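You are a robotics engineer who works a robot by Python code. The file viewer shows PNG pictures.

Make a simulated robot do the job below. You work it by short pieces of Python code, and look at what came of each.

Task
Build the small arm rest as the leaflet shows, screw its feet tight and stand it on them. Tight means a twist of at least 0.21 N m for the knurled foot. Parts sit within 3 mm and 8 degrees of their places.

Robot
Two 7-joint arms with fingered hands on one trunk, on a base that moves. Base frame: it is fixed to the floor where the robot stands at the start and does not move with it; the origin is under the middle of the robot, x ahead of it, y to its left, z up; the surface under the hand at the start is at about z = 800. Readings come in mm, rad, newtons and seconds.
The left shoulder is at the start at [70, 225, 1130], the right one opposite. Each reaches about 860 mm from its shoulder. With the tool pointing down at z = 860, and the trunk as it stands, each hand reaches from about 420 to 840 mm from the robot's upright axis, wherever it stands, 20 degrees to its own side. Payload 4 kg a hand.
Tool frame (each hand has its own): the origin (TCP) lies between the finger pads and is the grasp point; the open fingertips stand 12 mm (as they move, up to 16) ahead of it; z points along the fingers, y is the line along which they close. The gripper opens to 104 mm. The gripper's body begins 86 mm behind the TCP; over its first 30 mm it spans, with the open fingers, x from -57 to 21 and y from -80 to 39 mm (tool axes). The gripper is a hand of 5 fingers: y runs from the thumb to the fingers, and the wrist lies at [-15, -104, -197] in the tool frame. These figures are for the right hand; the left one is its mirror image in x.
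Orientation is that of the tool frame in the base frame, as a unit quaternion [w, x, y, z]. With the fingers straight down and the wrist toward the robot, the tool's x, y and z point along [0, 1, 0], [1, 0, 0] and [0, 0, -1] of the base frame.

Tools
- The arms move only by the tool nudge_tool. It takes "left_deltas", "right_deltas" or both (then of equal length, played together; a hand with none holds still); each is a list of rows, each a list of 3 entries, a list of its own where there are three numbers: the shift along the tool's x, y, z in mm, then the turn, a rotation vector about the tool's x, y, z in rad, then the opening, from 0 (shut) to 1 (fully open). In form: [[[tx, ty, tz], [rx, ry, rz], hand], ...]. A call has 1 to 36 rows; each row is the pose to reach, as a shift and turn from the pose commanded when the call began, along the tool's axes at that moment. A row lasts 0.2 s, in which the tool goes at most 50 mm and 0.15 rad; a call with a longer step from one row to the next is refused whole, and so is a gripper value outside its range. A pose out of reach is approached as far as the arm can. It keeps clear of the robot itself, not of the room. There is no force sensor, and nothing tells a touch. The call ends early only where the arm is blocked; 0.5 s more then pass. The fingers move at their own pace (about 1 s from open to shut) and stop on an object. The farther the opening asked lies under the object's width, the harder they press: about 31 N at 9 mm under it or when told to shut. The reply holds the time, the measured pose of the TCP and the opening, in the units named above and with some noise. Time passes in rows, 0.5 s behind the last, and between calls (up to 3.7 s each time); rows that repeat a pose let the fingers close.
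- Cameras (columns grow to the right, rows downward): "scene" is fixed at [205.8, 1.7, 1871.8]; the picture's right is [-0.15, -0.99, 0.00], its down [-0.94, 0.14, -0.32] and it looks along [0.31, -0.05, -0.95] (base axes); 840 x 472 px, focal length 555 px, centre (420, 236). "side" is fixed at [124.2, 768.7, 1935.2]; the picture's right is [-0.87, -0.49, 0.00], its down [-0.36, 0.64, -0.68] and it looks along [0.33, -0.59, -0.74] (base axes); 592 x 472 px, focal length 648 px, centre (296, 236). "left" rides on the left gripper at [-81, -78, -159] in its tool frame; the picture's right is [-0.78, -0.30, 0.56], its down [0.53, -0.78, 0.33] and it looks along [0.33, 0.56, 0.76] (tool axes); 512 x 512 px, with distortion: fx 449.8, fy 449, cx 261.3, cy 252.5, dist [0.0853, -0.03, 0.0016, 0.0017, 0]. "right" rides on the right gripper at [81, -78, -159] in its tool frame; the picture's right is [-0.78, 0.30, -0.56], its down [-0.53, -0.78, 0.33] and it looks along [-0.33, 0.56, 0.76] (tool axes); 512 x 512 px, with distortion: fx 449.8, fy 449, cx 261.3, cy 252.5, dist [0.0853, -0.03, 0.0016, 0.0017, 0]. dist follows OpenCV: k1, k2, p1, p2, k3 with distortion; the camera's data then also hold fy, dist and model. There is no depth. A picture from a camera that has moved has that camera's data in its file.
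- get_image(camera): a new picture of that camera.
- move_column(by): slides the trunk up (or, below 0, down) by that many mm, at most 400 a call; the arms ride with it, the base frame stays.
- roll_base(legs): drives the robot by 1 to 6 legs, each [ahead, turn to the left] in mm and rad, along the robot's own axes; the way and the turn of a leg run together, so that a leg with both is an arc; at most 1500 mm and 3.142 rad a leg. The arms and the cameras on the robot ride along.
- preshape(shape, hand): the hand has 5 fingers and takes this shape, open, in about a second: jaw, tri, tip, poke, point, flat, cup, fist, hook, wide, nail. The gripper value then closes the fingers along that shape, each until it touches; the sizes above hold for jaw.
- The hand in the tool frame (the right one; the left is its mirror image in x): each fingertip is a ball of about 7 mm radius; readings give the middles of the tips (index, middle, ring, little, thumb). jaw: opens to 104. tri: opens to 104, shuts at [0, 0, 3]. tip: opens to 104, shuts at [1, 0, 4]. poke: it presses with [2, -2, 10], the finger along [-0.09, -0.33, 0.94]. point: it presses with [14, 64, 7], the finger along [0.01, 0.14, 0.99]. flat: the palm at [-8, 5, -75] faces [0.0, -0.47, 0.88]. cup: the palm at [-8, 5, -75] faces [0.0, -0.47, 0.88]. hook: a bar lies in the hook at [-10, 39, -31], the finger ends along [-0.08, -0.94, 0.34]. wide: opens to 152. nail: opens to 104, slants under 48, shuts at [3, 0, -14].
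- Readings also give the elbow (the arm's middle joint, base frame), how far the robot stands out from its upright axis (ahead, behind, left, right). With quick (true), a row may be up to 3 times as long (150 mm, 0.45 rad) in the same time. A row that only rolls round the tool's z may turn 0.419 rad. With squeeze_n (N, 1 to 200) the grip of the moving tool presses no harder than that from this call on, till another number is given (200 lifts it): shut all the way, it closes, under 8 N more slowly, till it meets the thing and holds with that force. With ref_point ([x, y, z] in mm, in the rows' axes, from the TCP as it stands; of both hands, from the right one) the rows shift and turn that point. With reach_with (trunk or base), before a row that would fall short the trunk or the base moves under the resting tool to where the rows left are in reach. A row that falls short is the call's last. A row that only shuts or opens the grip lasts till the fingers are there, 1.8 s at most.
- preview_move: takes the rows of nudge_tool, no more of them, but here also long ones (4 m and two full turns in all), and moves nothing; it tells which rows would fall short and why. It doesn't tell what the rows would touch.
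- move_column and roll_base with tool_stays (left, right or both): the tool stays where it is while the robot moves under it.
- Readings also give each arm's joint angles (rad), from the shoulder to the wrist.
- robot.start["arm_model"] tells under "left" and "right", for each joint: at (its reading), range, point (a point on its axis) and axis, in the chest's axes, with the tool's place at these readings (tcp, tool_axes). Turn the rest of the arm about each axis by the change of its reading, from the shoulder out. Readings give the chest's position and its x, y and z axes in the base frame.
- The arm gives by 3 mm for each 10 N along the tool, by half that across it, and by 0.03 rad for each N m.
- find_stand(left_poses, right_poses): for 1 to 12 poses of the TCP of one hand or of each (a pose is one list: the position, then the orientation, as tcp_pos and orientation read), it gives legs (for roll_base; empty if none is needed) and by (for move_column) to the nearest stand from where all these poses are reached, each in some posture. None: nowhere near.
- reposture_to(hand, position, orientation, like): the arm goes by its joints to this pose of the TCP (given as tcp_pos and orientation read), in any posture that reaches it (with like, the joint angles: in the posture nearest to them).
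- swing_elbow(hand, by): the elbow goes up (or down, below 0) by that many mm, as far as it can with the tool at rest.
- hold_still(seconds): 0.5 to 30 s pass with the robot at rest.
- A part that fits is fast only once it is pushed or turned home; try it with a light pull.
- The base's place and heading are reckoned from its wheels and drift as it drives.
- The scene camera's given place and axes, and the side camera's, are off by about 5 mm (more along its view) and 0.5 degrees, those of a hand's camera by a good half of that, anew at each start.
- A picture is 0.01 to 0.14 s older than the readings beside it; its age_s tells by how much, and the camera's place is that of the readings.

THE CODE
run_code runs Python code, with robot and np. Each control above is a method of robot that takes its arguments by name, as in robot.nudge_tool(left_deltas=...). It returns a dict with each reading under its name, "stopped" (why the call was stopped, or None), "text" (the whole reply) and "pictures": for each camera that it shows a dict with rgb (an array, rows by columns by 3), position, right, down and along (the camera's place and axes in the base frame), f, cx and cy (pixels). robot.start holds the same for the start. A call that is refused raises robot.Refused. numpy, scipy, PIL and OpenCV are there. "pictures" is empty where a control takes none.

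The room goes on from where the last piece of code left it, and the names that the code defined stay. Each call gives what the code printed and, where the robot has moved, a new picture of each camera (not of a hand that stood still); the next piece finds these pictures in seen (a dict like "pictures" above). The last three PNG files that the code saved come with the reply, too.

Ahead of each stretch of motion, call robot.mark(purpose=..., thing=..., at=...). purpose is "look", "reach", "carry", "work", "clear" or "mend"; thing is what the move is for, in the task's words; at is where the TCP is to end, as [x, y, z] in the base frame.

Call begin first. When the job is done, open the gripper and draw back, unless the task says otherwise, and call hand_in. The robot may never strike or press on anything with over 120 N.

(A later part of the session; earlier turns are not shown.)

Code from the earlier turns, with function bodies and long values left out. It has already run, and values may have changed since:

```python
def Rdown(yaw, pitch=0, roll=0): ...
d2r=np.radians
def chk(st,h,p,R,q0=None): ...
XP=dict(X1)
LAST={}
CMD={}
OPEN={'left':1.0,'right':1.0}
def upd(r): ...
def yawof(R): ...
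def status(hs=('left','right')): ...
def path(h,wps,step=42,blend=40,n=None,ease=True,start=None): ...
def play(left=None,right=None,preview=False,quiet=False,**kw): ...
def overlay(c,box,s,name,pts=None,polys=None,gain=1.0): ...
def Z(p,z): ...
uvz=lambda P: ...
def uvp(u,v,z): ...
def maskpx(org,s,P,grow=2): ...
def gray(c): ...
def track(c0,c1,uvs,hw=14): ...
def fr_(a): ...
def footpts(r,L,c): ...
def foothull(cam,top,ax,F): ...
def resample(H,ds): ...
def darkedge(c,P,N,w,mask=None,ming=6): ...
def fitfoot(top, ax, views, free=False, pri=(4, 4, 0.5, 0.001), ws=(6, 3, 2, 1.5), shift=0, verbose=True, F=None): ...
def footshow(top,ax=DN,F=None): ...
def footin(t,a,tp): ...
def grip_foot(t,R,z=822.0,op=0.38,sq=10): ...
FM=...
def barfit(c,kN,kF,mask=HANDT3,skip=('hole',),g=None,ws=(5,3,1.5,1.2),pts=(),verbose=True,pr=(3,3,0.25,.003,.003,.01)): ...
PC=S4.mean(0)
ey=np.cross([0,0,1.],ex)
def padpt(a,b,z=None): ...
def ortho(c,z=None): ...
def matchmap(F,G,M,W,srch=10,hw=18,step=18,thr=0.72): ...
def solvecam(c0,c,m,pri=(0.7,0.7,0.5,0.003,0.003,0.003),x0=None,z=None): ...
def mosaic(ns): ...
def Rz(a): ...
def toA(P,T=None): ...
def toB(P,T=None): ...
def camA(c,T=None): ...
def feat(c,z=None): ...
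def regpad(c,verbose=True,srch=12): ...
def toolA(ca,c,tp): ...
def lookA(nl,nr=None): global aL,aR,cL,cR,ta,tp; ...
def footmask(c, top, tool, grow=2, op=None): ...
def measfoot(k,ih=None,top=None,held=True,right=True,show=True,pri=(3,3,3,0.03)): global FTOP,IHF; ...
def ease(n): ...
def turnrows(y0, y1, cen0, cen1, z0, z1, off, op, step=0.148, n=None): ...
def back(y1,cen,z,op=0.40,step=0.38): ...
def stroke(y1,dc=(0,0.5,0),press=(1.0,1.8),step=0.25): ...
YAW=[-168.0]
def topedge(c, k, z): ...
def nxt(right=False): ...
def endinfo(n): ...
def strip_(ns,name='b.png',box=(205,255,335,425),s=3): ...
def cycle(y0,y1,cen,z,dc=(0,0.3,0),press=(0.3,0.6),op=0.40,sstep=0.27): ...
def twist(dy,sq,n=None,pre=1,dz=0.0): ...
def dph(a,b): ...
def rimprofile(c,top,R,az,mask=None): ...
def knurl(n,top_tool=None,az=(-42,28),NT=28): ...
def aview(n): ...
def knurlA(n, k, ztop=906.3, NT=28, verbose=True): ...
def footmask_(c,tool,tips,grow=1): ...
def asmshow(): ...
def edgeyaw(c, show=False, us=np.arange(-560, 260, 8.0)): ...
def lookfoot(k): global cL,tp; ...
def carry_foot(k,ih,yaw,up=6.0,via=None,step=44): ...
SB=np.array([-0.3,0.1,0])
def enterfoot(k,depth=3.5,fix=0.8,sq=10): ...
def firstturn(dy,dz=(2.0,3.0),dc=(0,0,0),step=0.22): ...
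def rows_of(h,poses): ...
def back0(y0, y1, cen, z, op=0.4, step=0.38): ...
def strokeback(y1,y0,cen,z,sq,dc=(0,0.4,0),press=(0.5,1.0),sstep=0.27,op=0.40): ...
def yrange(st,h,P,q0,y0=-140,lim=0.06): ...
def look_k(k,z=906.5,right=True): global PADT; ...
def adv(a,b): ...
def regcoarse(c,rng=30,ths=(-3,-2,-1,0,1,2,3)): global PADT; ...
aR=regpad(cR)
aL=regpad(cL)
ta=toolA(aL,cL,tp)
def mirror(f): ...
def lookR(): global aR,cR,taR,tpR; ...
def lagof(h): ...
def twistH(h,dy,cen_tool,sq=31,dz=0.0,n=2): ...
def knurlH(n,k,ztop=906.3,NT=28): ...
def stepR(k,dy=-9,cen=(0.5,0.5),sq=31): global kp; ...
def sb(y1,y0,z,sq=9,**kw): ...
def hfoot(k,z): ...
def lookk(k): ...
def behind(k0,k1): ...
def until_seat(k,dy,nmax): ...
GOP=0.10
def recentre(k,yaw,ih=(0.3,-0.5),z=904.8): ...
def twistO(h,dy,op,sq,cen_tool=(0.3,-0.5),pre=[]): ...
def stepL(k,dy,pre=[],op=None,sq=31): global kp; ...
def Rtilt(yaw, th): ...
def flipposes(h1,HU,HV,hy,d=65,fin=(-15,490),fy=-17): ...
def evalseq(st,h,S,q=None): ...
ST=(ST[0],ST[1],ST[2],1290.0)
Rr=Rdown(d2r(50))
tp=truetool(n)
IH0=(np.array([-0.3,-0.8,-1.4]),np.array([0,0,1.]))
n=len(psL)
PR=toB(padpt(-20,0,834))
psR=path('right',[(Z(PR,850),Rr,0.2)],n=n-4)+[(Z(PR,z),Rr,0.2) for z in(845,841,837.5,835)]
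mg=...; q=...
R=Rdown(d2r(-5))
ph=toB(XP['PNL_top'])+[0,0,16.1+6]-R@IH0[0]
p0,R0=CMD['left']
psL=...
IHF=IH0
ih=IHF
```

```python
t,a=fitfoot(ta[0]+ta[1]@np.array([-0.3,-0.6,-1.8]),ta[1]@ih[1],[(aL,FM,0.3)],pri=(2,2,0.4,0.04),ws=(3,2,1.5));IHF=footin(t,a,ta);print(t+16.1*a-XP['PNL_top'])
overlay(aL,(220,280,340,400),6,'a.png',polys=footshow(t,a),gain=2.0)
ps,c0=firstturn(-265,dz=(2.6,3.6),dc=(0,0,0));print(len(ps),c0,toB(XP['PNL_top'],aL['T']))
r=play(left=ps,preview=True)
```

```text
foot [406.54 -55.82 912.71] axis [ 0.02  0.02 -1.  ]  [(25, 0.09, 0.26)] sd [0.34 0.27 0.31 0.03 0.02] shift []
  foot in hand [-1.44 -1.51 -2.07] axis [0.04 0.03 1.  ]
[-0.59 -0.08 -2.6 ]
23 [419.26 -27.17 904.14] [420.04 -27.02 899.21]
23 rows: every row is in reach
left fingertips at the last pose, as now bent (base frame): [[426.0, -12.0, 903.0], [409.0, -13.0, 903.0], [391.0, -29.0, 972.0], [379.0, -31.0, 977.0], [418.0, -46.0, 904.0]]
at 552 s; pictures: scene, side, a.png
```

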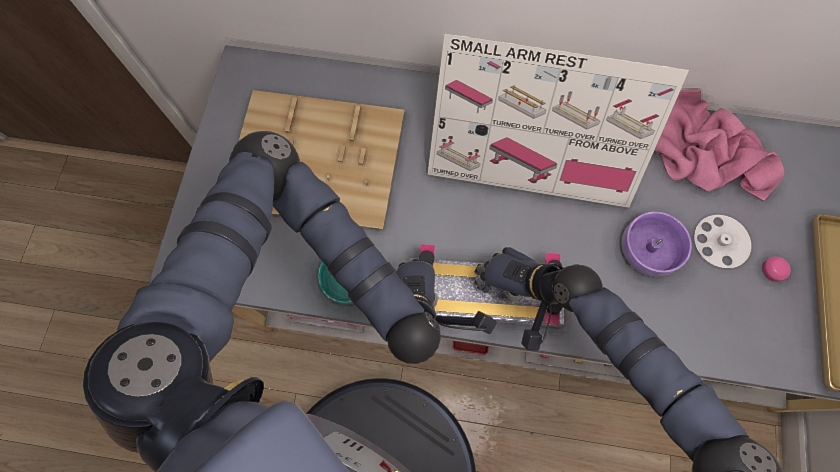

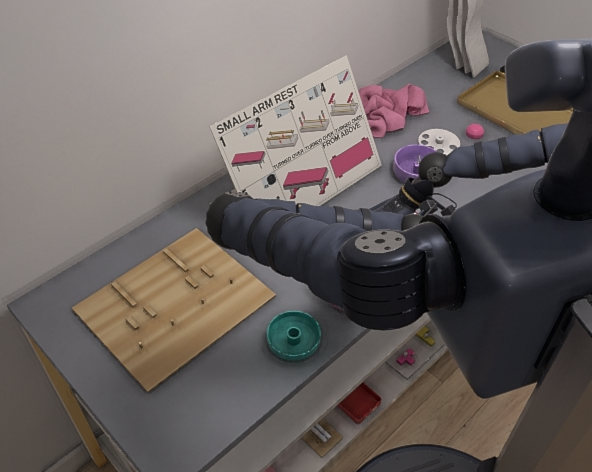

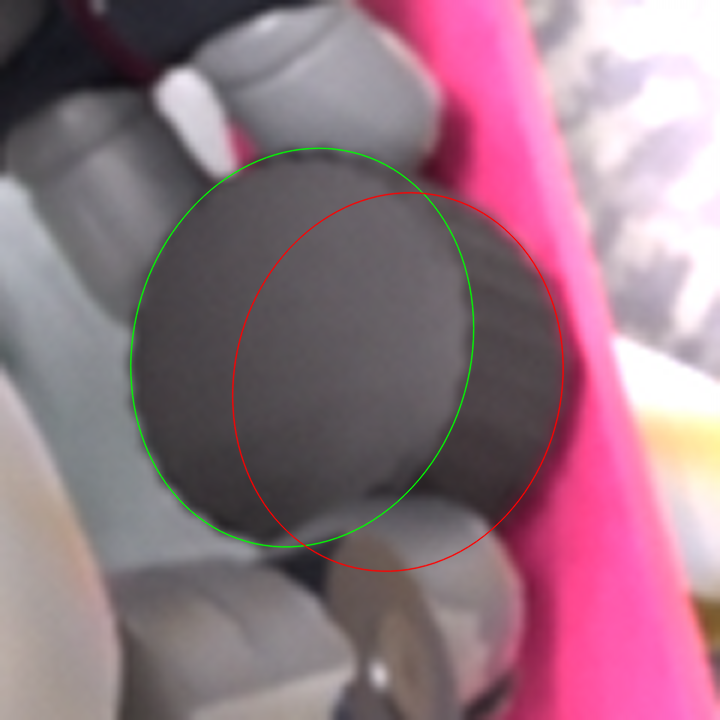

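```python
PADT=aL['T'].copy();IHF=(np.array([-1.0,-1.1,-1.9]),np.array([0.03,0.02,1.0]))
ps,c0=firstturn(-265,dz=(2.6,3.6),dc=(0,0.2,0))
robot.mark(purpose='work',thing='knurled foot',at=ps[-1][0].round().tolist())
r=play(left=ps,squeeze_n=10);YAW[0]=-270
print(np.array(LAST['left_fingertips'])[[0,1,4]],tp[0])
n=nxt();endinfo(n);t,a=measfoot('PNL',top=Z(XP['PNL_top'],909.8),right=False,pri=(0.4,0.4,1,0.02));print(tp[0]-CMD['left'][0])
```

```text
t 557.9 stopped None chest [79.1, 142.8, 1299.1]
left [417.9 -24.8 907.2] yaw 89.65 zaxis [ 0.02  -0.016 -1.   ] err [-0.82  0.82  0.8 ] [ 0.0032 -0.0003 -0.006 ] w 18.0 elbow [557.9, 92.0, 1259.1] q [1.485, 0.215, -2.087, 1.702, 1.777, -1.571, -2.534]
[[ -7.5  15.5   4. ]
 [  7.8  13.2   3.9]
 [  1.  -20.4   2.7]] [420.72 -26.15 910.71]
  pad by left n 34 rms 0.13 shift [ 2.82 28.24  0.08] turn -4.61 deg at look point [ 9.28 26.97  0.08]
   L167 yaw cmd 89.99  by camera 89.69  on pad 94.30 tips [[-7.5, 15.5, 4.0], [7.8, 13.2, 3.9], [1.0, -20.4, 2.7]] z 907.47
 foot [407.27 -55.53 909.95] axis [ 0.  0. -1.]  [(15, 0.03, 0.28)] sd [0.3  0.24 0.54 0.02 0.02] shift []
  foot in hand [-1.68 -1.47 -2.42] axis [0.02 0.02 1.  ]
  bottom centre minus stud tip [-0.1  -0.15 -5.36]  gap to bar 2.95
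[-0.66  0.95  1.17]
at 558 s; pictures: scene, left, side, a.png
```

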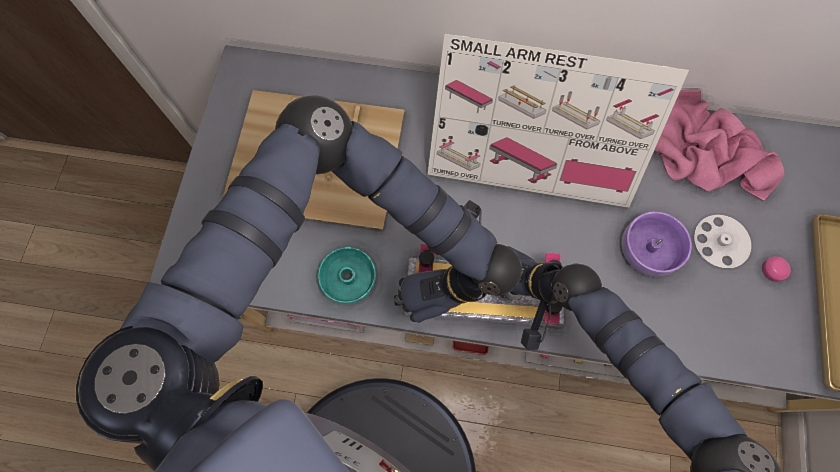

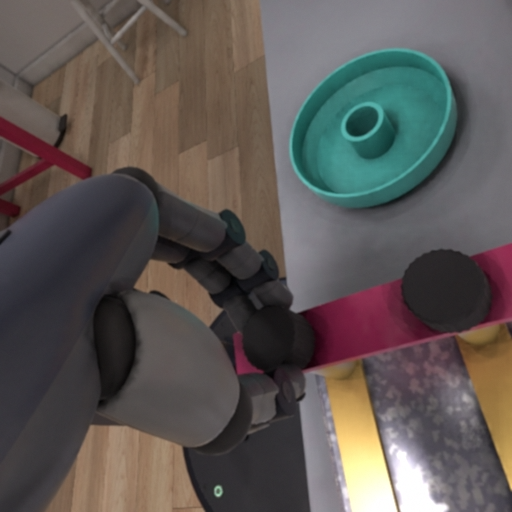

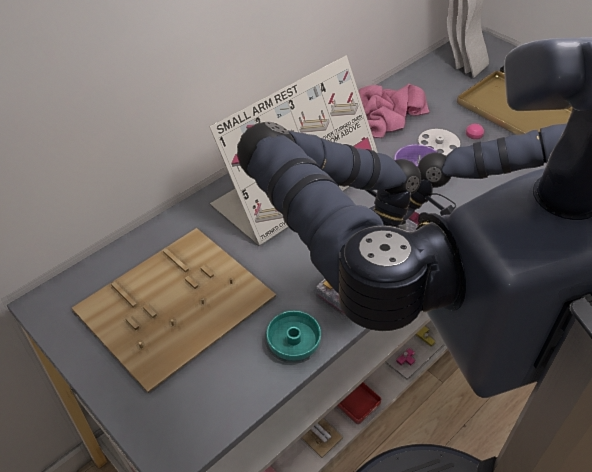

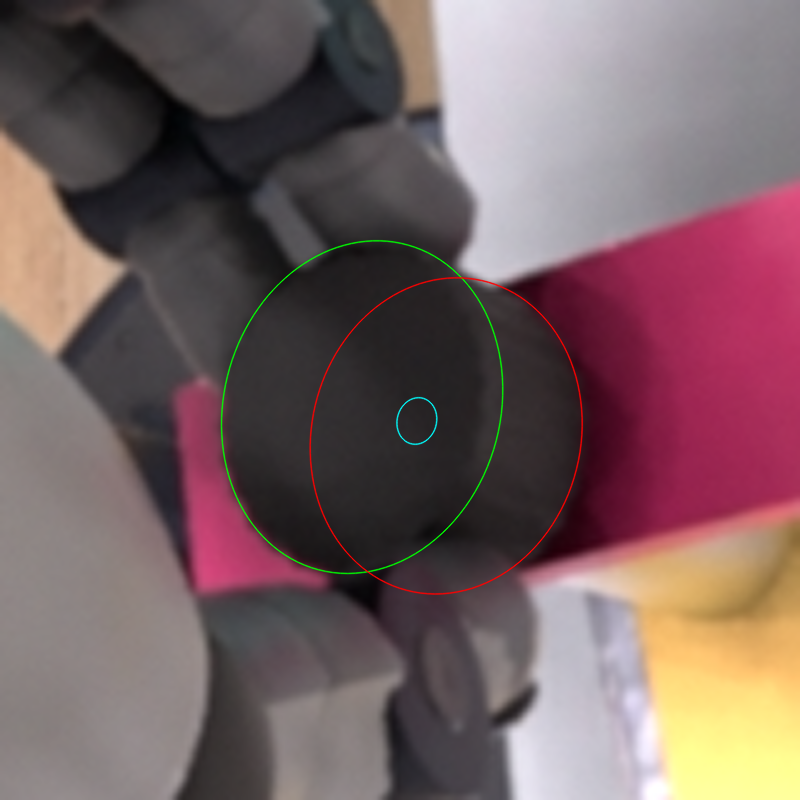

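```python
PADT=np.array([2.9,27.6,d2r(-4.58)])
cen=toB(XP['PNL_top']+SB)[:2]+[0.5,-0.1]
ps=back0(-270,-5,cen,907.3)
play(left=ps,squeeze_n=9,quiet=True)
hfoot('PNL',909.6)
for z in(906.5,905.8):
    r=sb(-285,-5,z,dc=(0.3,-0.5,0),sstep=0.29)
    if r['stopped']: break
    hfoot('PNL',z+2.0)
```

```text
pad by left n 72 rms 0.12 shift [ 3.57 26.78  0.52] turn -4.65 deg at look point [ 9.31 25.73  0.52]
   L168 yaw cmd -5.00  by camera -5.17  on pad -0.52 tips [[-7.5, 28.0, 4.5], [9.1, 28.7, 3.6], [-0.4, -28.6, 2.9]] z 907.86
 foot [407.12 -55.59 909.57] axis [ 0.   -0.01 -1.  ]  [(72, 0.11, 0.28)] sd [0.16 0.18 0.3  0.01 0.01] shift []
  foot in hand [ 0.22 -0.42 -1.71] axis [-0. -0.  1.]
  bottom centre minus stud tip [-0.24 -0.31 -5.74]  gap to bar 2.57
   err [ 0.78 -0.4   1.06] right [2.38 0.27 8.9 ]
  pad by left n 71 rms 0.07 shift [ 3.71 28.13 -0.15] turn -5.11 deg at look point [ 9.83 27.03 -0.15]
   L169 yaw cmd -5.00  by camera -4.81  on pad 0.30 tips [[-8.9, 27.8, 4.3], [9.1, 28.7, 3.6], [0.7, -28.9, 2.1]] z 906.60
 foot [407.23 -55.87 908.63] axis [-0. -0. -1.]  [(78, 0.15, 0.25)] sd [0.15 0.15 0.29 0.01 0.01] shift []
  foot in hand [ 1.26  1.69 -2.03] axis [ 0.   -0.01  1.  ]
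  bottom centre minus stud tip [-0.22 -0.51 -6.68]  gap to bar 1.63
   err [-0.21 -0.11 -0.05] right [2.98 0.57 7.8 ]
  pad by left n 73 rms 0.08 shift [ 3.27 27.    0.  ] turn -5.05 deg at look point [ 9.32 25.89  0.  ]
   L170 yaw cmd -5.00  by camera -5.38  on pad -0.32 tips [[-7.7, 27.9, 4.0], [9.1, 28.7, 3.6], [-1.0, -29.2, 2.9]] z 906.44
 foot [407.31 -55.82 908.02] axis [-0.01  0.   -1.  ]  [(81, 0.12, 0.27)] sd [0.15 0.14 0.29 0.01 0.01] shift []
  foot in hand [ 0.96  1.74 -1.59] axis [ 0.01 -0.    1.  ]
  bottom centre minus stud tip [-0.18 -0.4  -7.29]  gap to bar 1.02
   err [-0.73 -0.89  0.63] right [2.68 0.77 7.7 ]
at 585 s; pictures: scene, left, side, a.png
```

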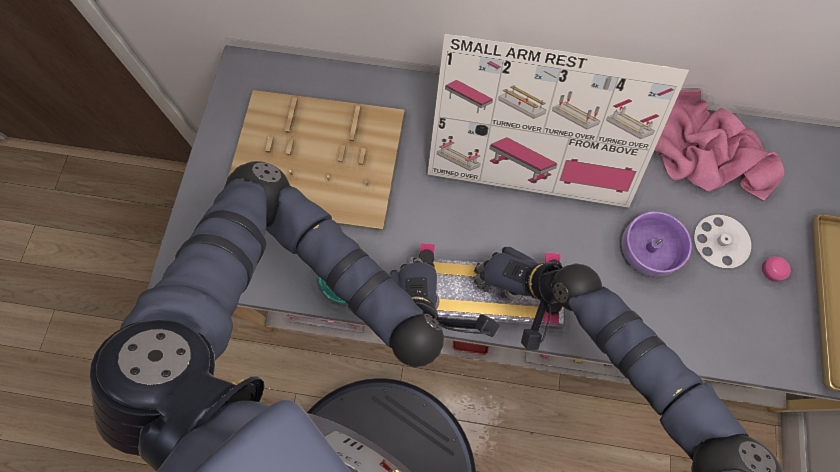

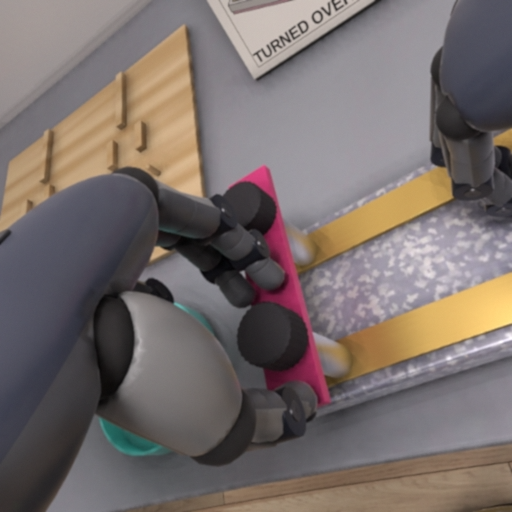

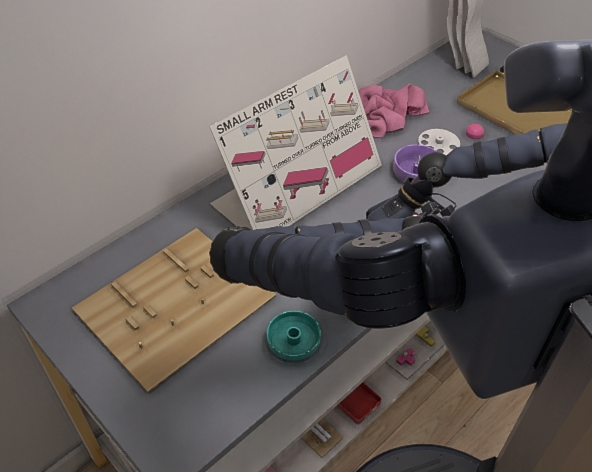

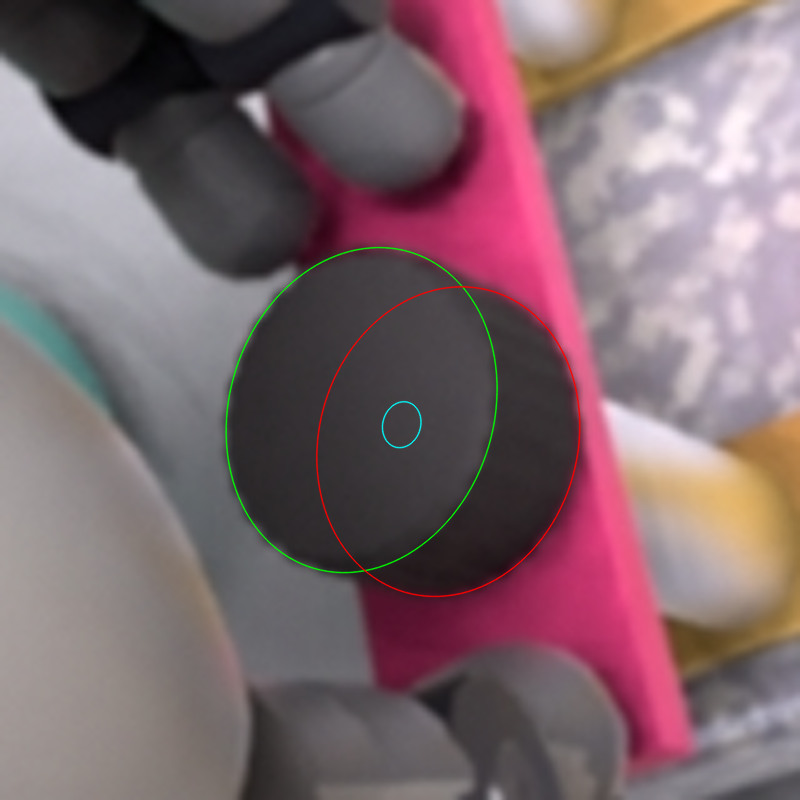

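```python
PADT=np.array([3.4,27.4,d2r(-5.07)]);c_old=cen.copy();cen=toB(XP['PNL_top']+[-0.2,-0.4,0])[:2]+[0.5,0.5];print(c_old,cen)
r=sb(-285,-5,905.2,dc=np.r_[cen-c_old,0]+[0,-0.6,0],sstep=0.29);hfoot('PNL',907.2)
if not r['stopped']:
    r=sb(-285,-5,904.8,dc=(0,-0.6,0),press=(0.3,0.7),sstep=0.29);n=hfoot('PNL',906.5);kp=knurlH(n,'PNL')
```

```text
[420.05 -26.56] [421.63 -26.58]
  pad by left n 74 rms 0.10 shift [ 3.45 27.    0.21] turn -5.03 deg at look point [ 9.54 25.87  0.21]
   L171 yaw cmd -5.00  by camera -5.15  on pad -0.12 tips [[-7.7, 27.9, 4.0], [8.1, 28.3, 3.7], [-0.1, -28.3, 2.3]] z 906.05
 foot [407.23 -55.69 907.08] axis [ 0. -0. -1.]  [(79, 0.11, 0.24)] sd [0.14 0.16 0.29 0.01 0.01] shift []
  foot in hand [ 0.63 -0.17 -1.04] axis [-0. -0.  1.]
  bottom centre minus stud tip [-0.16 -0.34 -8.23]  gap to bar 0.08
   err [-0.31 -0.58  1.04] right [2.68 0.47 7.5 ]
  pad by left n 72 rms 0.07 shift [ 3.85 26.76 -0.  ] turn -5.16 deg at look point [ 9.97 25.64 -0.  ]
   L172 yaw cmd -5.00  by camera -5.14  on pad 0.01 tips [[-8.4, 27.5, 4.1], [8.6, 28.1, 4.1], [-0.1, -28.3, 2.3]] z 904.84
 foot [407.16 -55.65 906.39] axis [ 0.   -0.01 -1.  ]  [(77, 0.11, 0.23)] sd [0.14 0.15 0.29 0.01 0.01] shift []
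  foot in hand [ 1.15  1.07 -1.55] axis [-0.    0.01  1.  ]
  bottom centre minus stud tip [-0.17 -0.36 -8.93]  gap to bar -0.61
   err [-0.99 -1.16  0.02] right [2.88 0.67 7.6 ]
   L172 hand on pad 0.0 knurl [(10.6, 0.17, 198), (10.6, 0.13, 221)] foot in hand [ 1.1  1.1 -1.5] off stud [-0.18 -0.29]
at 607 s; pictures: scene, side, a.png
```

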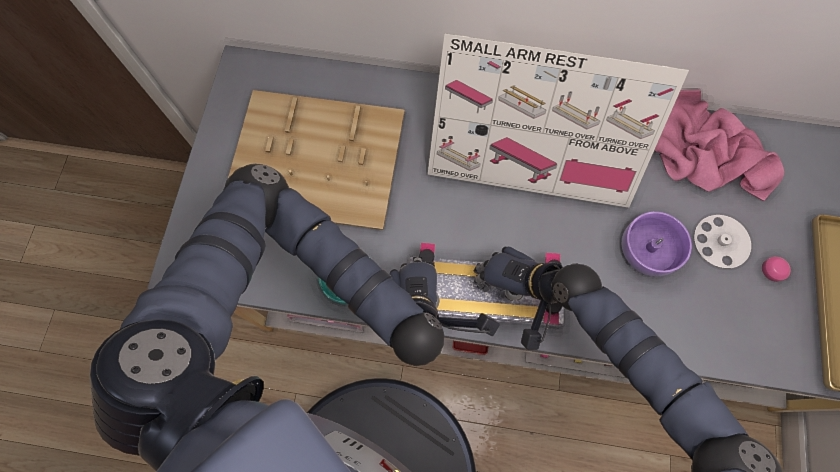

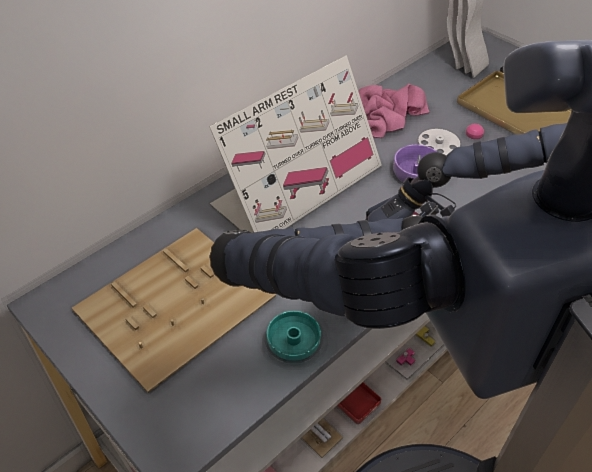

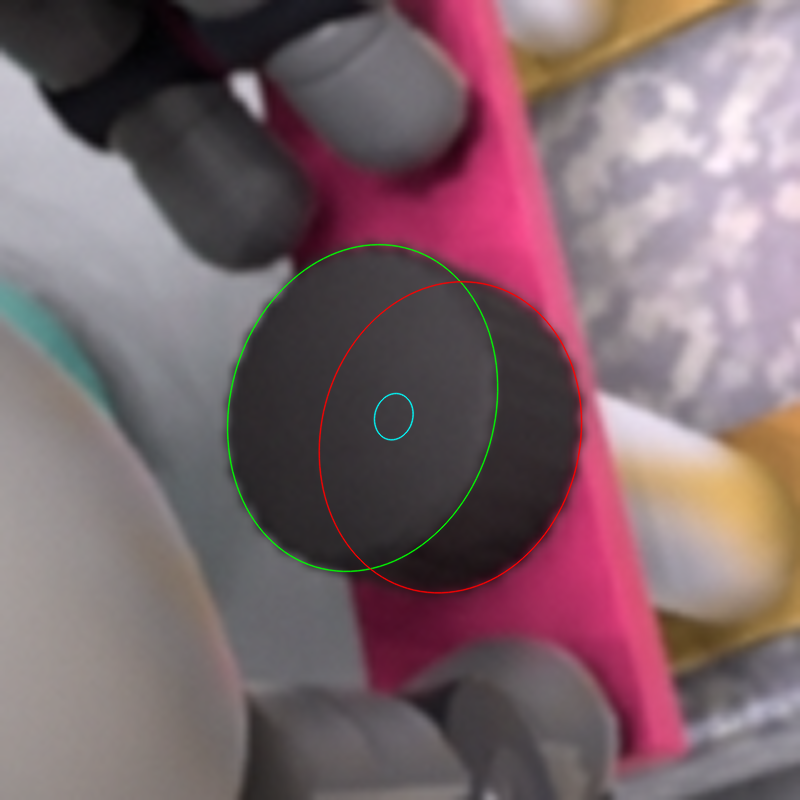

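```python
def recentre(k,yaw,ih=(0.3,-0.5),z=904.6,sb=(-0.2,-0.35,0),f=0.6):
    R=Rdown(d2r(yaw));S=toB(XP[k+'_top']+sb,aL['T']);e=tp[0]-CMD['left'][0]
    return Z(S-R@np.r_[ih,0]-f*e,z),R
p,R=recentre('PNL',-5);p0=CMD['left'][0];print(p-p0)
robot.mark(purpose='work',thing='knurled foot',at=p.round().tolist())
stepL('PNL',-85,pre=[(p,R,0.40),(p,R,GOP)],sq=14)
```

```text
[ 1.28  0.17 -0.2 ]
  pad by left n 40 rms 0.12 shift [ 3.74 26.63  0.08] turn -5.32 deg at look point [-2.97 28.27  0.08]
   L173 hand on pad -84.7 knurl [(0.8, 0.12, 98), (0.5, 0.12, 127)] foot in hand [ 1.8 -0.3 -2.5] off stud [-0.11 -0.6 ]
   yaw -90 behind -2.4 lag [-0.05  0.  ] err [-1.8 -0.8 -0.7] w 18.4 tips [[-7.7, 13.5, 2.9], [7.9, 15.1, 4.5], [-1.9, -17.8, 3.4]] right [3.  0.6 7.7] t 610.2
at 610 s; pictures: scene, left, side
```

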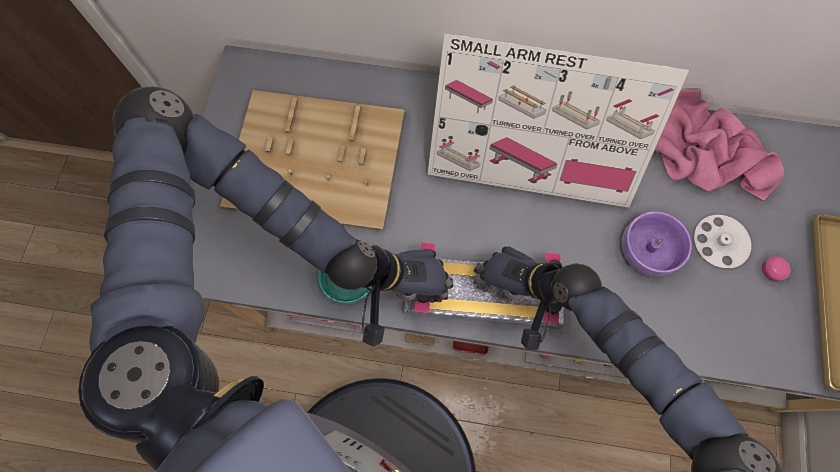

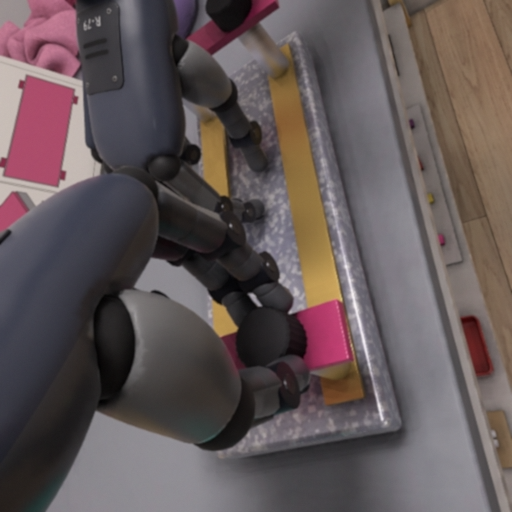

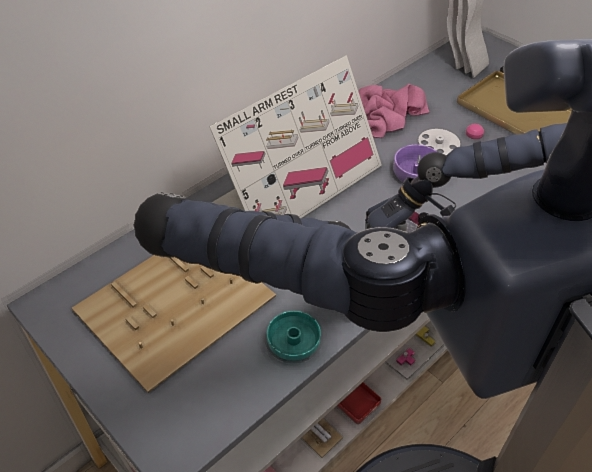

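```python
def twistO(h,dy,op,sq,cen_tool=(0.3,-0.5),pre=[],sh=(0,0,0)):
    p0,R0=pre[-1][:2] if pre else CMD[h];c0=p0+R0@np.r_[cen_tool,0];ps=list(pre);n=max(2,int(np.ceil(abs(dy)/11)))
    for f in np.linspace(0,1,n+1)[1:]:
        Q=Rz(d2r(dy*f));ps.append((c0+Q@(p0-c0)+f*np.array(sh),Q@R0,op))
    return play(**{h:ps},squeeze_n=sq,quiet=True)
def stepC(k,dy,sq=31,g=0.6):
    global kp
    ih=ta[1].T@(Z(XP[k+'_top']+[-0.2,-0.35,0],906)-ta[0]);d=np.clip(g*(ih[:2]-[0.3,-0.4]),-1.2,1.2) if 'T' in aL else np.zeros(2)
    r=twistO('left',dy,GOP,sq,sh=CMD['left'][1]@np.r_[d,0]);YAW[0]+=dy
    k0=kp;kp=lookk(k);lg=lagof('left')
    print('   yaw',YAW[0],'shift',d.round(1),'behind %.1f'%behind(k0,kp),'lag',np.round(lg,2),'err',np.round(tp[0]-CMD['left'][0],1),'w',LAST['left_grip_width'],'tips',np.array(LAST['left_fingertips'])[[0,1,4]].tolist(),'t',LAST['time_s']);return lg,behind(k0,kp)
for dy in(-32,-30,-22,-22):
    lg,b=stepC('PNL',dy)
    T=np.array(LAST['left_fingertips'])
    if LAST['stopped'] or np.mean(lg)>0.3 or T[0,1]<11.5 or T[1,1]<11.5: break
```

```text
pad by left n 15 rms 0.15 shift [ 3.91 26.36  0.4 ] turn -5.61 deg at look point [16.96 23.75  0.4 ]
   L174 hand on pad -116.6 knurl [(10.0, 0.11, 67), (10.5, 0.13, 111)] foot in hand [ 1.3 -0.6 -2.5] off stud [-0.33 -0.39]
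   yaw -122 shift [ 0.9 -0.1] behind 3.1 lag [-0.25 -0.16] err [-1.5 -0.7 -0.4] w 14.7 tips [[-8.8, 12.3, 3.5], [9.1, 14.3, 4.6], [-3.7, -15.9, 2.3]] t 611.3
  pad by left n 28 rms 0.14 shift [ 4.06 27.37  0.22] turn -5.80 deg at look point [16.73 24.99  0.22]
   L175 hand on pad -146.2 knurl [(6.9, 0.14, 67), (4.7, 0.06, 82)] foot in hand [ 1.2 -0.4 -2.4] off stud [-0.58 -0.47]
   yaw -152 shift [ 0.6 -0.1] behind -1.0 lag [0.05 0.15] err [-1.2  0.9 -0.5] w 15.8 tips [[-8.8, 12.4, 3.0], [9.1, 14.3, 4.6], [-2.9, -15.8, 2.7]] t 613.9
  pad by left n 12 rms 0.10 shift [ 4.27 27.    0.19] turn -5.86 deg at look point [18.   24.17  0.19]
   L176 hand on pad -168.2 knurl [(2.9, 0.15, 72), (12.1, 0.15, 82)] foot in hand [ 0.4 -0.  -2.4] off stud [-0.76 -0.29]
   yaw -174 shift [ 0.6 -0.2] behind 4.4 lag [-0.05 -0.  ] err [-0.8  0.5 -0.5] w 15.9 tips [[-8.9, 12.5, 2.8], [9.1, 14.3, 4.6], [-4.2, -16.1, 3.3]] t 614.8
  pad by left n 35 rms 0.13 shift [ 4.34 26.37 -0.27] turn -5.80 deg at look point [11.92 25.06 -0.27]
   L177 hand on pad 170.2 knurl [(11.0, 0.15, 55), (9.6, 0.15, 89)] foot in hand [ 0.4 -0.2 -2.9] off stud [-0.2  -0.17]
   yaw -196 shift [ 0.2 -0.1] behind 4.7 lag [0.39 0.31] err [-0.6 -0.1 -1.4] w 16.1 tips [[-8.3, 13.1, 3.2], [9.8, 14.2, 4.3], [-5.2, -14.7, 3.1]] t 615.6
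at 616 s; pictures: scene, left, side
```

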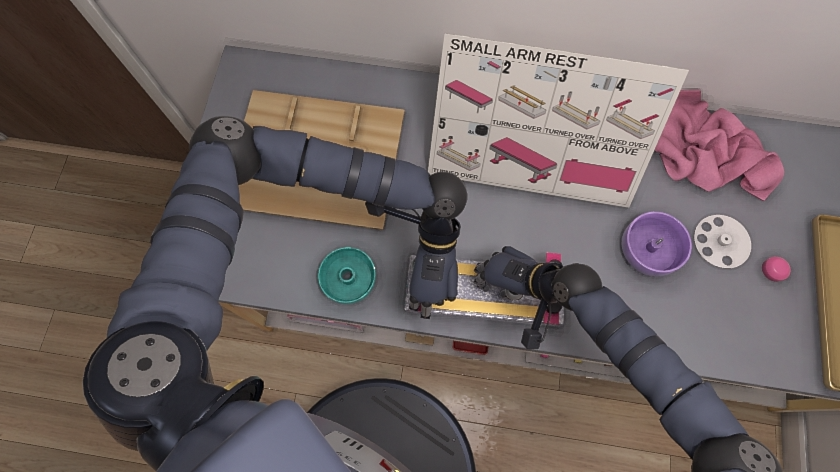

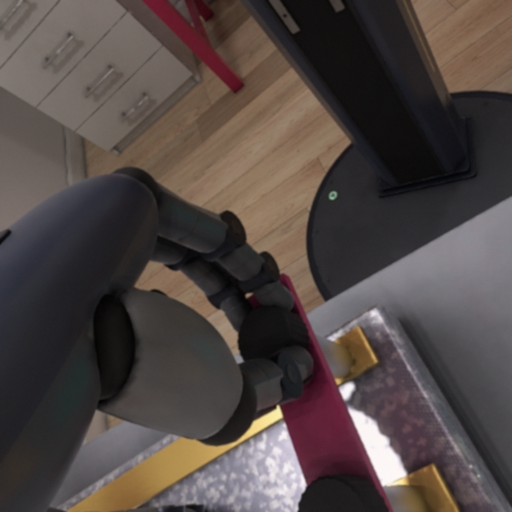

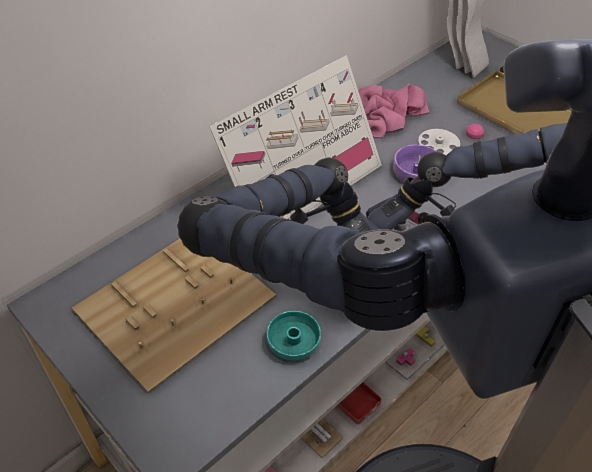

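```python
for dy in(-10,-10,-9,-9):
    lg,b=stepC('PNL',dy)
    T=np.array(LAST['left_fingertips'])
    if LAST['stopped'] or np.mean(lg)>0.62 or T[0,1]<11 or T[1,1]<11 or T[4,0]<-7: break
```

```text
pad by left n 25 rms 0.11 shift [ 4.24 25.92  0.32] turn -5.77 deg at look point [14.18 24.24  0.32]
   L178 hand on pad 160.2 knurl [(nan, 0, 0), (5.0, 0.09, 70)] foot in hand [ 0.8  0.1 -2.6] off stud [-0.24 -0.25]
   yaw -206 shift [0.2 0.1] behind 5.4 lag [0.41 0.42] err [-0.2 -0.3 -0.6] w 15.7 tips [[-9.5, 13.1, 3.1], [10.5, 14.3, 3.5], [-4.5, -14.7, 1.8]] t 616.5
  pad by left n 13 rms 0.19 shift [ 3.43 26.56  0.15] turn -5.78 deg at look point [16.45 23.96  0.15]
   L179 hand on pad 150.1 knurl [(nan, 0, 0), (6.9, 0.09, 85)] foot in hand [ 0.7  0.2 -2.6] off stud [-0.14 -0.39]
   yaw -216 shift [0.3 0.2] behind -0.9 lag [0.35 0.26] err [-0.5  0.1 -0.7] w 15.6 tips [[-9.6, 13.4, 3.4], [9.3, 14.1, 4.1], [-4.5, -14.7, 1.8]] t 617.5
  pad by left n 8 rms 0.10 shift [ 4.3  26.02 -0.01] turn -5.46 deg at look point [16.94 23.77 -0.01]
   L180 hand on pad 141.3 knurl [(nan, 0, 0), (8.9, 0.13, 38)] foot in hand [ 0.9  0.3 -1.8] off stud [-0.35 -0.29]
   yaw -225 shift [0.2 0.4] behind nan lag [0.84 0.9 ] err [ 0.2 -0.4 -0.1] w 15.6 tips [[-9.6, 13.4, 3.4], [9.3, 14.1, 4.1], [-6.2, -14.8, 1.8]] t 618.4
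at 618 s; pictures: scene, left, side
```

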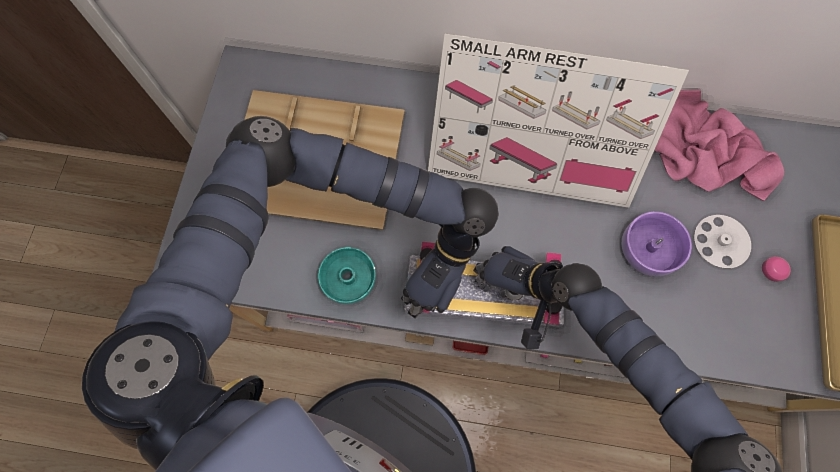

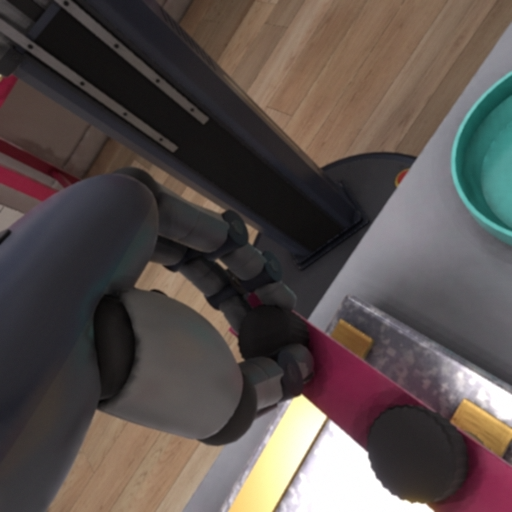

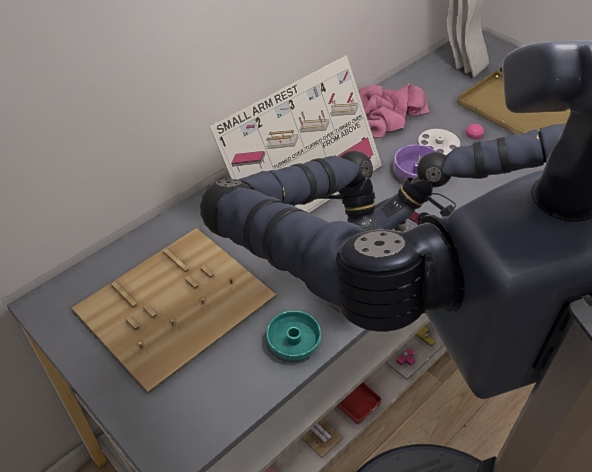

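```python
p0,R0=CMD['left'];robot.mark(purpose='clear',thing='knurled foot',at=p0.round().tolist())
play(left=[(p0,R0,0.42)],quiet=True);k0=kp;kp=lookk('PNL');print('free lag',lagof('left'),'knurl',k0,kp);status()
```

```text
pad by left n 7 rms 0.24 shift [ 4.71 26.71 -0.07] turn -5.45 deg at look point [17.36 24.57 -0.07]
   L181 hand on pad 140.5 knurl [(1.2, 0.18, 109), (11.1, 0.27, 117)] foot in hand [-1.3 -0.2 -1.2] off stud [-0.36 -0.15]
free lag (np.float64(0.09224547258648386), np.float64(0.17808858938465733)) knurl (nan, np.float64(141.3036007319492)) (np.float64(12.451176706357744), np.float64(140.54719087669642))
t 620.0 stopped None chest [79.3, 142.7, 1297.3]
left [422.4 -28.7 904.4] yaw 135.18 zaxis [-0.001 -0.003 -1.   ] err [-0.96 -1.28 -0.2 ] [-0.0026  0.0011  0.0031] w 43.9 elbow [578.2, 167.8, 1195.7] q [1.244, 0.45, -1.737, 1.614, 1.841, -1.567, -2.056]
right [ 426.5 -167.1  842.9] yaw 50.12 zaxis [ 0.005 -0.004 -1.   ] err [ 2.58 -0.33  7.9 ] [-0.0039 -0.005   0.0021] w 22.7 elbow [105.2, -350.2, 1161.7] q [1.126, 0.464, -1.733, 1.484, 1.644, -0.651, -0.766]
at 620 s; pictures: scene, left, side
```

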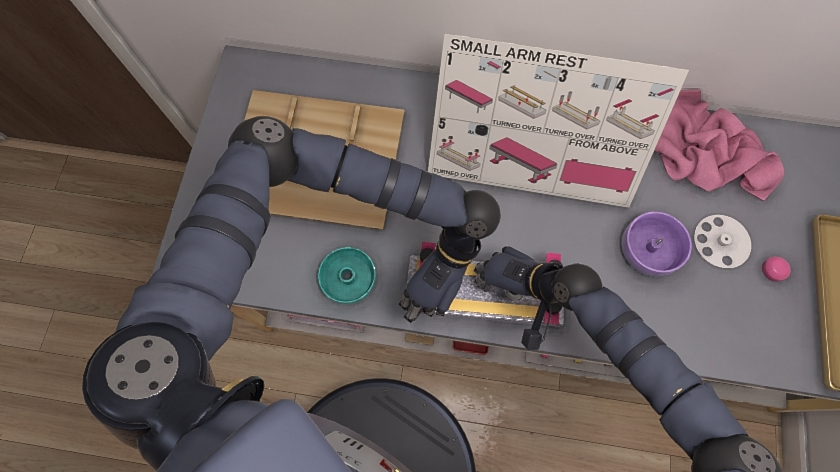

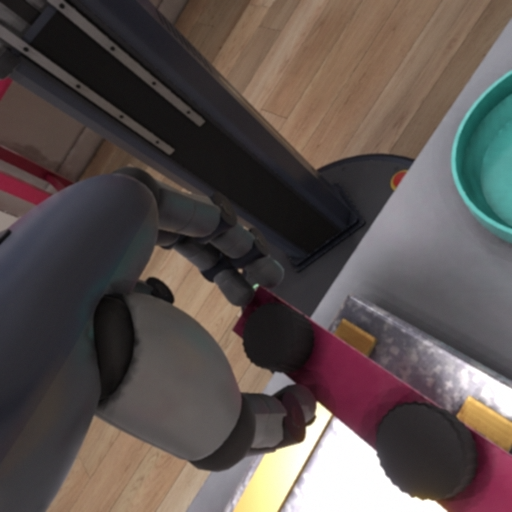

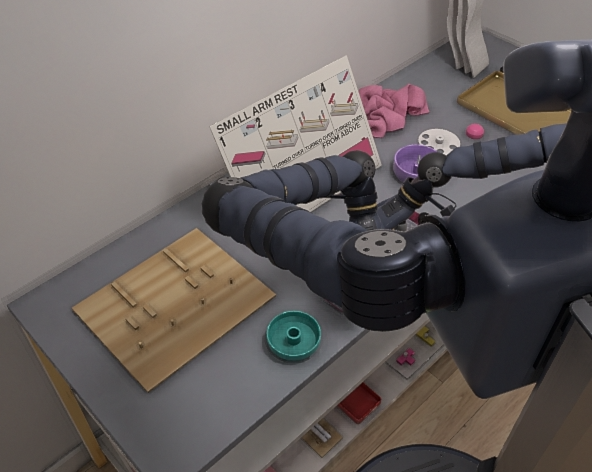

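```python
lookR();print(aR['T'][:2],np.degrees(aR['T'][2]))
PADT=aR['T'].copy();PY=np.degrees(np.arctan2(*(Rz(PADT[2])@-ey)[[1,0]]));print('pad yaw',PY,uvz(toB(PC)))
def Rpt(yaw,th,rev=False):
    R=Rtilt(yaw,th);return R@np.diag([-1,-1,1.]) if rev else R
qL=np.array(LAST['left_joint angles']);qR=np.array(LAST['right_joint angles'])
def seqs(HU,HV,hy,rev,d=68,fin=(-20,500),fy=-17):
    g=toB(padpt(d,0,818));Hh=uvp(HU,HV,800+150+d+8);A=[(Z(g,880),Rdown(d2r(PY)))]
    for f in np.linspace(0,1,7):
        th=90*f;L=150+d;z=800+8*min(1,3*f)+L*np.sin(d2r(th))+17*np.cos(d2r(th));A.append((Z(g*(1-f)+Hh*f,z),Rtilt(PY+(hy-PY)*f,-th)))
    A.append((A[-1][0]-A[-1][1][:,2]*210,A[-1][1]))
    R2=Rpt(hy,90,rev);P2=Hh-[0,0,d];W=P2-R2[:,2]*250;p0,R0=CMD['left'];B=[]
    for f in np.linspace(0,1,9):
        y=(-45+(hy+45)*f) if rev else (-225+(hy+225)*f)
        B.append((Z(p0*(1-f)+W*f,960),Rpt(y,90*f,rev)))
    B+=[(P2-R2[:,2]*120,R2),(P2,R2)]
    for f in np.linspace(0,1,7)[1:]:
        B.append((Z(P2*(1-f)+uvp(*fin,0)*f,P2[2]+25*np.sin(np.pi*f)-30*f),Rpt(hy+(fy-hy)*f,90*(1-f),rev)))
    B.append((uvp(*fin,891),Rpt(fy,0,rev)))
    return A,B
for HU,HV,hy in[(-30,500,-30),(-30,480,-17),(-80,480,-17),(-80,480,-30),(-120,470,-17)]:
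    for rev in(False,True):
        A,B=seqs(HU,HV,hy,rev);print(HU,HV,hy,rev,evalseq(ST,'right',A,qR),evalseq(ST,'left',B,qL))
```

```text
pad by right n 74 rms 0.11 shift [ 5.29 26.96  1.04] turn -5.75 deg at look point [13.88 25.38  1.04]
[ 5.29 26.96] -5.748205911194372
pad yaw -13.3236839812877 [-13.9 456.3 899.2]
-30 500 -30 False (np.float64(0.0), (0.61, 3, 3)) (np.float64(0.0), (0.24, 5, 16))
-30 500 -30 True (np.float64(0.0), (0.61, 3, 3)) (np.float64(110.0), (0.0, 6, 6))
-30 480 -17 False (np.float64(0.0), (0.52, 5, 8)) (np.float64(0.0), (0.24, 5, 16))
-30 480 -17 True (np.float64(0.0), (0.52, 5, 8)) (np.float64(33.6), (0.0, 6, 7))
-80 480 -17 False (np.float64(0.0), (0.39, 5, 8)) (np.float64(0.0), (0.23, 5, 16))
-80 480 -17 True (np.float64(0.0), (0.39, 5, 8)) (np.float64(27.3), (0.0, 6, 7))
-80 480 -30 False (np.float64(0.0), (0.59, 3, 3)) (np.float64(0.0), (0.23, 5, 16))
-80 480 -30 True (np.float64(0.0), (0.59, 3, 3)) (np.float64(74.0), (0.0, 6, 6))
-120 470 -17 False (np.float64(0.7), (0.09, 3, 8)) (np.float64(0.0), (0.23, 5, 16))
-120 470 -17 True (np.float64(0.7), (0.09, 3, 8)) (np.float64(31.0), (0.0, 6, 8))
at 620 s; pictures: none, as the robot has not moved
```

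```python
HU,HV,hy,dd=-30,490,-25,68
A,B=seqs(HU,HV,hy,False);Hh=uvp(HU,HV,800+150+dd+8);R2=Rtilt(hy,90);P2=Hh-[0,0,dd];W=P2-R2[:,2]*250
p0,R0=CMD['left'];wl=[(Z(p0,945),Rdown(d2r(-222)),0.42)]
for f in(0.25,0.5,0.75,1.0):
    wl.append((Z(p0*(1-f)+W*f,960),Rtilt(-225+(hy+225)*min(1,f*1.05),90*f**1.5),0.42+0.5*f))
psL=path('left',wl,step=48,blend=25);n=len(psL);print(n)
G=toB(padpt(dd,0,818));Rg=Rdown(d2r(PY));p0,R0=CMD['right']
psR=path('right',[(Z(p0,872),Rdown(d2r(48)),0.2),(Z(p0*0.6+G*0.4,885),Rdown(d2r(8)),0.5),(Z(G,880),Rg,0.9)],n=n,blend=20)
for a,b in zip(psL,psR): print(uvz(a[0]).round(),a[1][:,2].round(2),'|',uvz(b[0]).round(),round(yawof(b[1])))
r=play(left=psL,right=psR,preview=True)
```

```text
29
[ 98. 413. 930.] [ 0.  0. -1.] | [-35. 454. 843.] 50
[102. 417. 944.] [ 0.01  0.03 -1.  ] | [-35. 454. 856.] 49
[107. 421. 949.] [ 0.01  0.06 -1.  ] | [-34. 454. 865.] 47
[111. 426. 952.] [ 0.01  0.09 -1.  ] | [-32. 454. 869.] 44
[116. 430. 954.] [ 0.    0.12 -0.99] | [-30. 454. 871.] 42
[121. 434. 956.] [-0.01  0.16 -0.99] | [-28. 454. 873.] 39
[125. 438. 958.] [-0.04  0.19 -0.98] | [-25. 454. 875.] 37
[130. 443. 959.] [-0.07  0.22 -0.97] | [-23. 454. 876.] 35
[134. 447. 960.] [-0.12  0.25 -0.96] | [-21. 454. 877.] 32
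[139. 451. 960.] [-0.18  0.27 -0.95] | [-19. 454. 878.] 30
[143. 455. 960.] [-0.24  0.28 -0.93] | [-17. 454. 879.] 28
[147. 459. 960.] [-0.31  0.29 -0.91] | [-15. 454. 879.] 25
[152. 463. 960.] [-0.38  0.28 -0.88] | [-13. 454. 880.] 23
[156. 467. 960.] [-0.45  0.25 -0.86] | [-10. 454. 881.] 20
[160. 471. 960.] [-0.52  0.21 -0.83] | [ -8. 453. 882.] 18
[164. 475. 960.] [-0.59  0.16 -0.79] | [ -5. 453. 882.] 16
[168. 479. 960.] [-0.65  0.09 -0.75] | [ -2. 453. 883.] 13
[172. 482. 960.] [-0.71  0.01 -0.71] | [  1. 453. 883.] 11
[176. 486. 960.] [-0.75 -0.07 -0.66] | [  4. 453. 883.] 9
[181. 490. 960.] [-0.78 -0.17 -0.61] | [  8. 453. 884.] 6
[185. 494. 960.] [-0.79 -0.27 -0.55] | [ 12. 453. 884.] 4
[190. 498. 960.] [-0.79 -0.38 -0.49] | [ 17. 453. 883.] 1
[194. 502. 960.] [-0.77 -0.49 -0.42] | [ 23. 453. 883.] -1
[198. 507. 960.] [-0.73 -0.59 -0.34] | [ 29. 452. 882.] -3
[203. 511. 960.] [-0.68 -0.68 -0.26] | [ 35. 452. 882.] -6
[208. 515. 960.] [-0.61 -0.77 -0.18] | [ 41. 452. 881.] -8
[212. 519. 960.] [-0.53 -0.84 -0.1 ] | [ 47. 452. 881.] -10
[216. 523. 960.] [-0.46 -0.89 -0.03] | [ 52. 452. 880.] -12
[218. 524. 960.] [-0.42 -0.91 -0.  ] | [ 54. 452. 880.] -13
29 rows: every row is in reach
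left fingertips at the last pose, as now bent (base frame): [[590.0, 38.0, 969.0], [590.0, 38.0, 951.0], [582.0, 106.0, 935.0], [584.0, 113.0, 924.0], [537.0, 63.0, 960.0]]
right fingertips at the last pose, as now bent (base frame): [[466.0, -77.0, 878.0], [462.0, -92.0, 878.0], [435.0, -103.0, 937.0], [432.0, -114.0, 944.0], [429.0, -76.0, 879.0]]
at 620 s; pictures: scene, side
```

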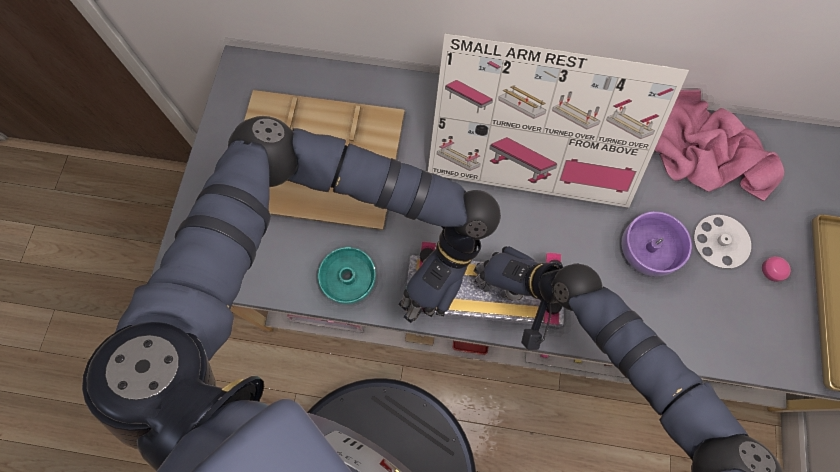

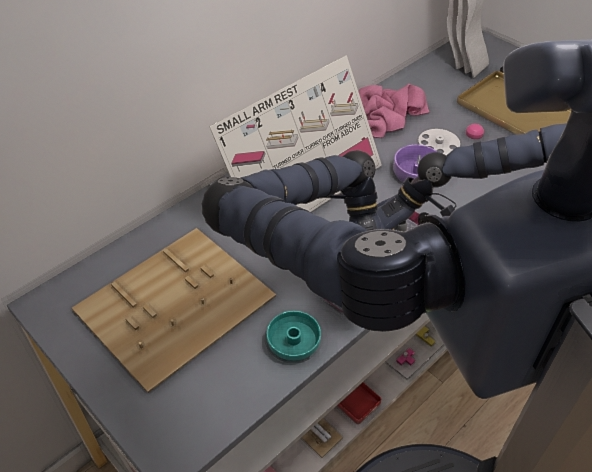

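```python
robot.mark(purpose='reach',thing='arm rest',at=G.round().tolist())
r=play(left=psL,right=psR,squeeze_n=200)
if not r['stopped']:
    upd(robot.preshape(shape='wide',hand='right'));OPEN['right']=1.0
    status();print(np.array(LAST['right_fingertips']))
    lookR()
```

```text
t 627.0 stopped None chest [81.0, 142.0, 1296.9]
left [565.   53.9 960.3] yaw -25.07 zaxis [-0.424 -0.906 -0.   ] err [-0.3  -0.43  0.3 ] [-0.0004 -0.002  -0.0012] w 96.2 elbow [359.3, 489.1, 1067.1] q [-0.445, 0.73, -0.044, 1.733, 2.812, -0.593, -0.661]
right [447.2 -80.4 880.8] yaw -13.24 zaxis [ 0.002  0.001 -1.   ] err [-0.72  0.49  0.8 ] [ 0.0012 -0.0016  0.0015] w 93.8 elbow [119.4, -287.2, 1087.0] q [0.866, 0.276, -1.552, 1.838, 0.29, -1.278, 1.147]
t 627.9 stopped None chest [81.0, 142.0, 1296.9]
left [565.   53.9 960.4] yaw -25.00 zaxis [-0.423 -0.906  0.   ] err [-0.3  -0.43  0.4 ] [-0.0016 -0.0027 -0.    ] w 96.2 elbow [359.3, 489.1, 1067.1] q [-0.445, 0.731, -0.044, 1.733, 2.813, -0.593, -0.661]
right [447.  -80.5 880.6] yaw -13.24 zaxis [ 0.002  0.001 -1.   ] err [-0.92  0.39  0.6 ] [ 0.0012 -0.0016  0.0015] w 151.3 elbow [119.4, -287.2, 1087.0] q [0.866, 0.276, -1.552, 1.838, 0.29, -1.278, 1.147]
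[[  6.4  83.1 -14.4]
 [-10.8  82.2 -12.1]
 [-27.5  77.5 -12.5]
 [-45.4  67.4 -27.1]
 [ -0.6 -83.9 -13.9]]
  pad by right n 30 rms 0.14 shift [ 5.03 27.05  0.48] turn -5.82 deg at look point [ 7.88 26.64  0.48]
at 628 s; pictures: scene, right, left, side
```

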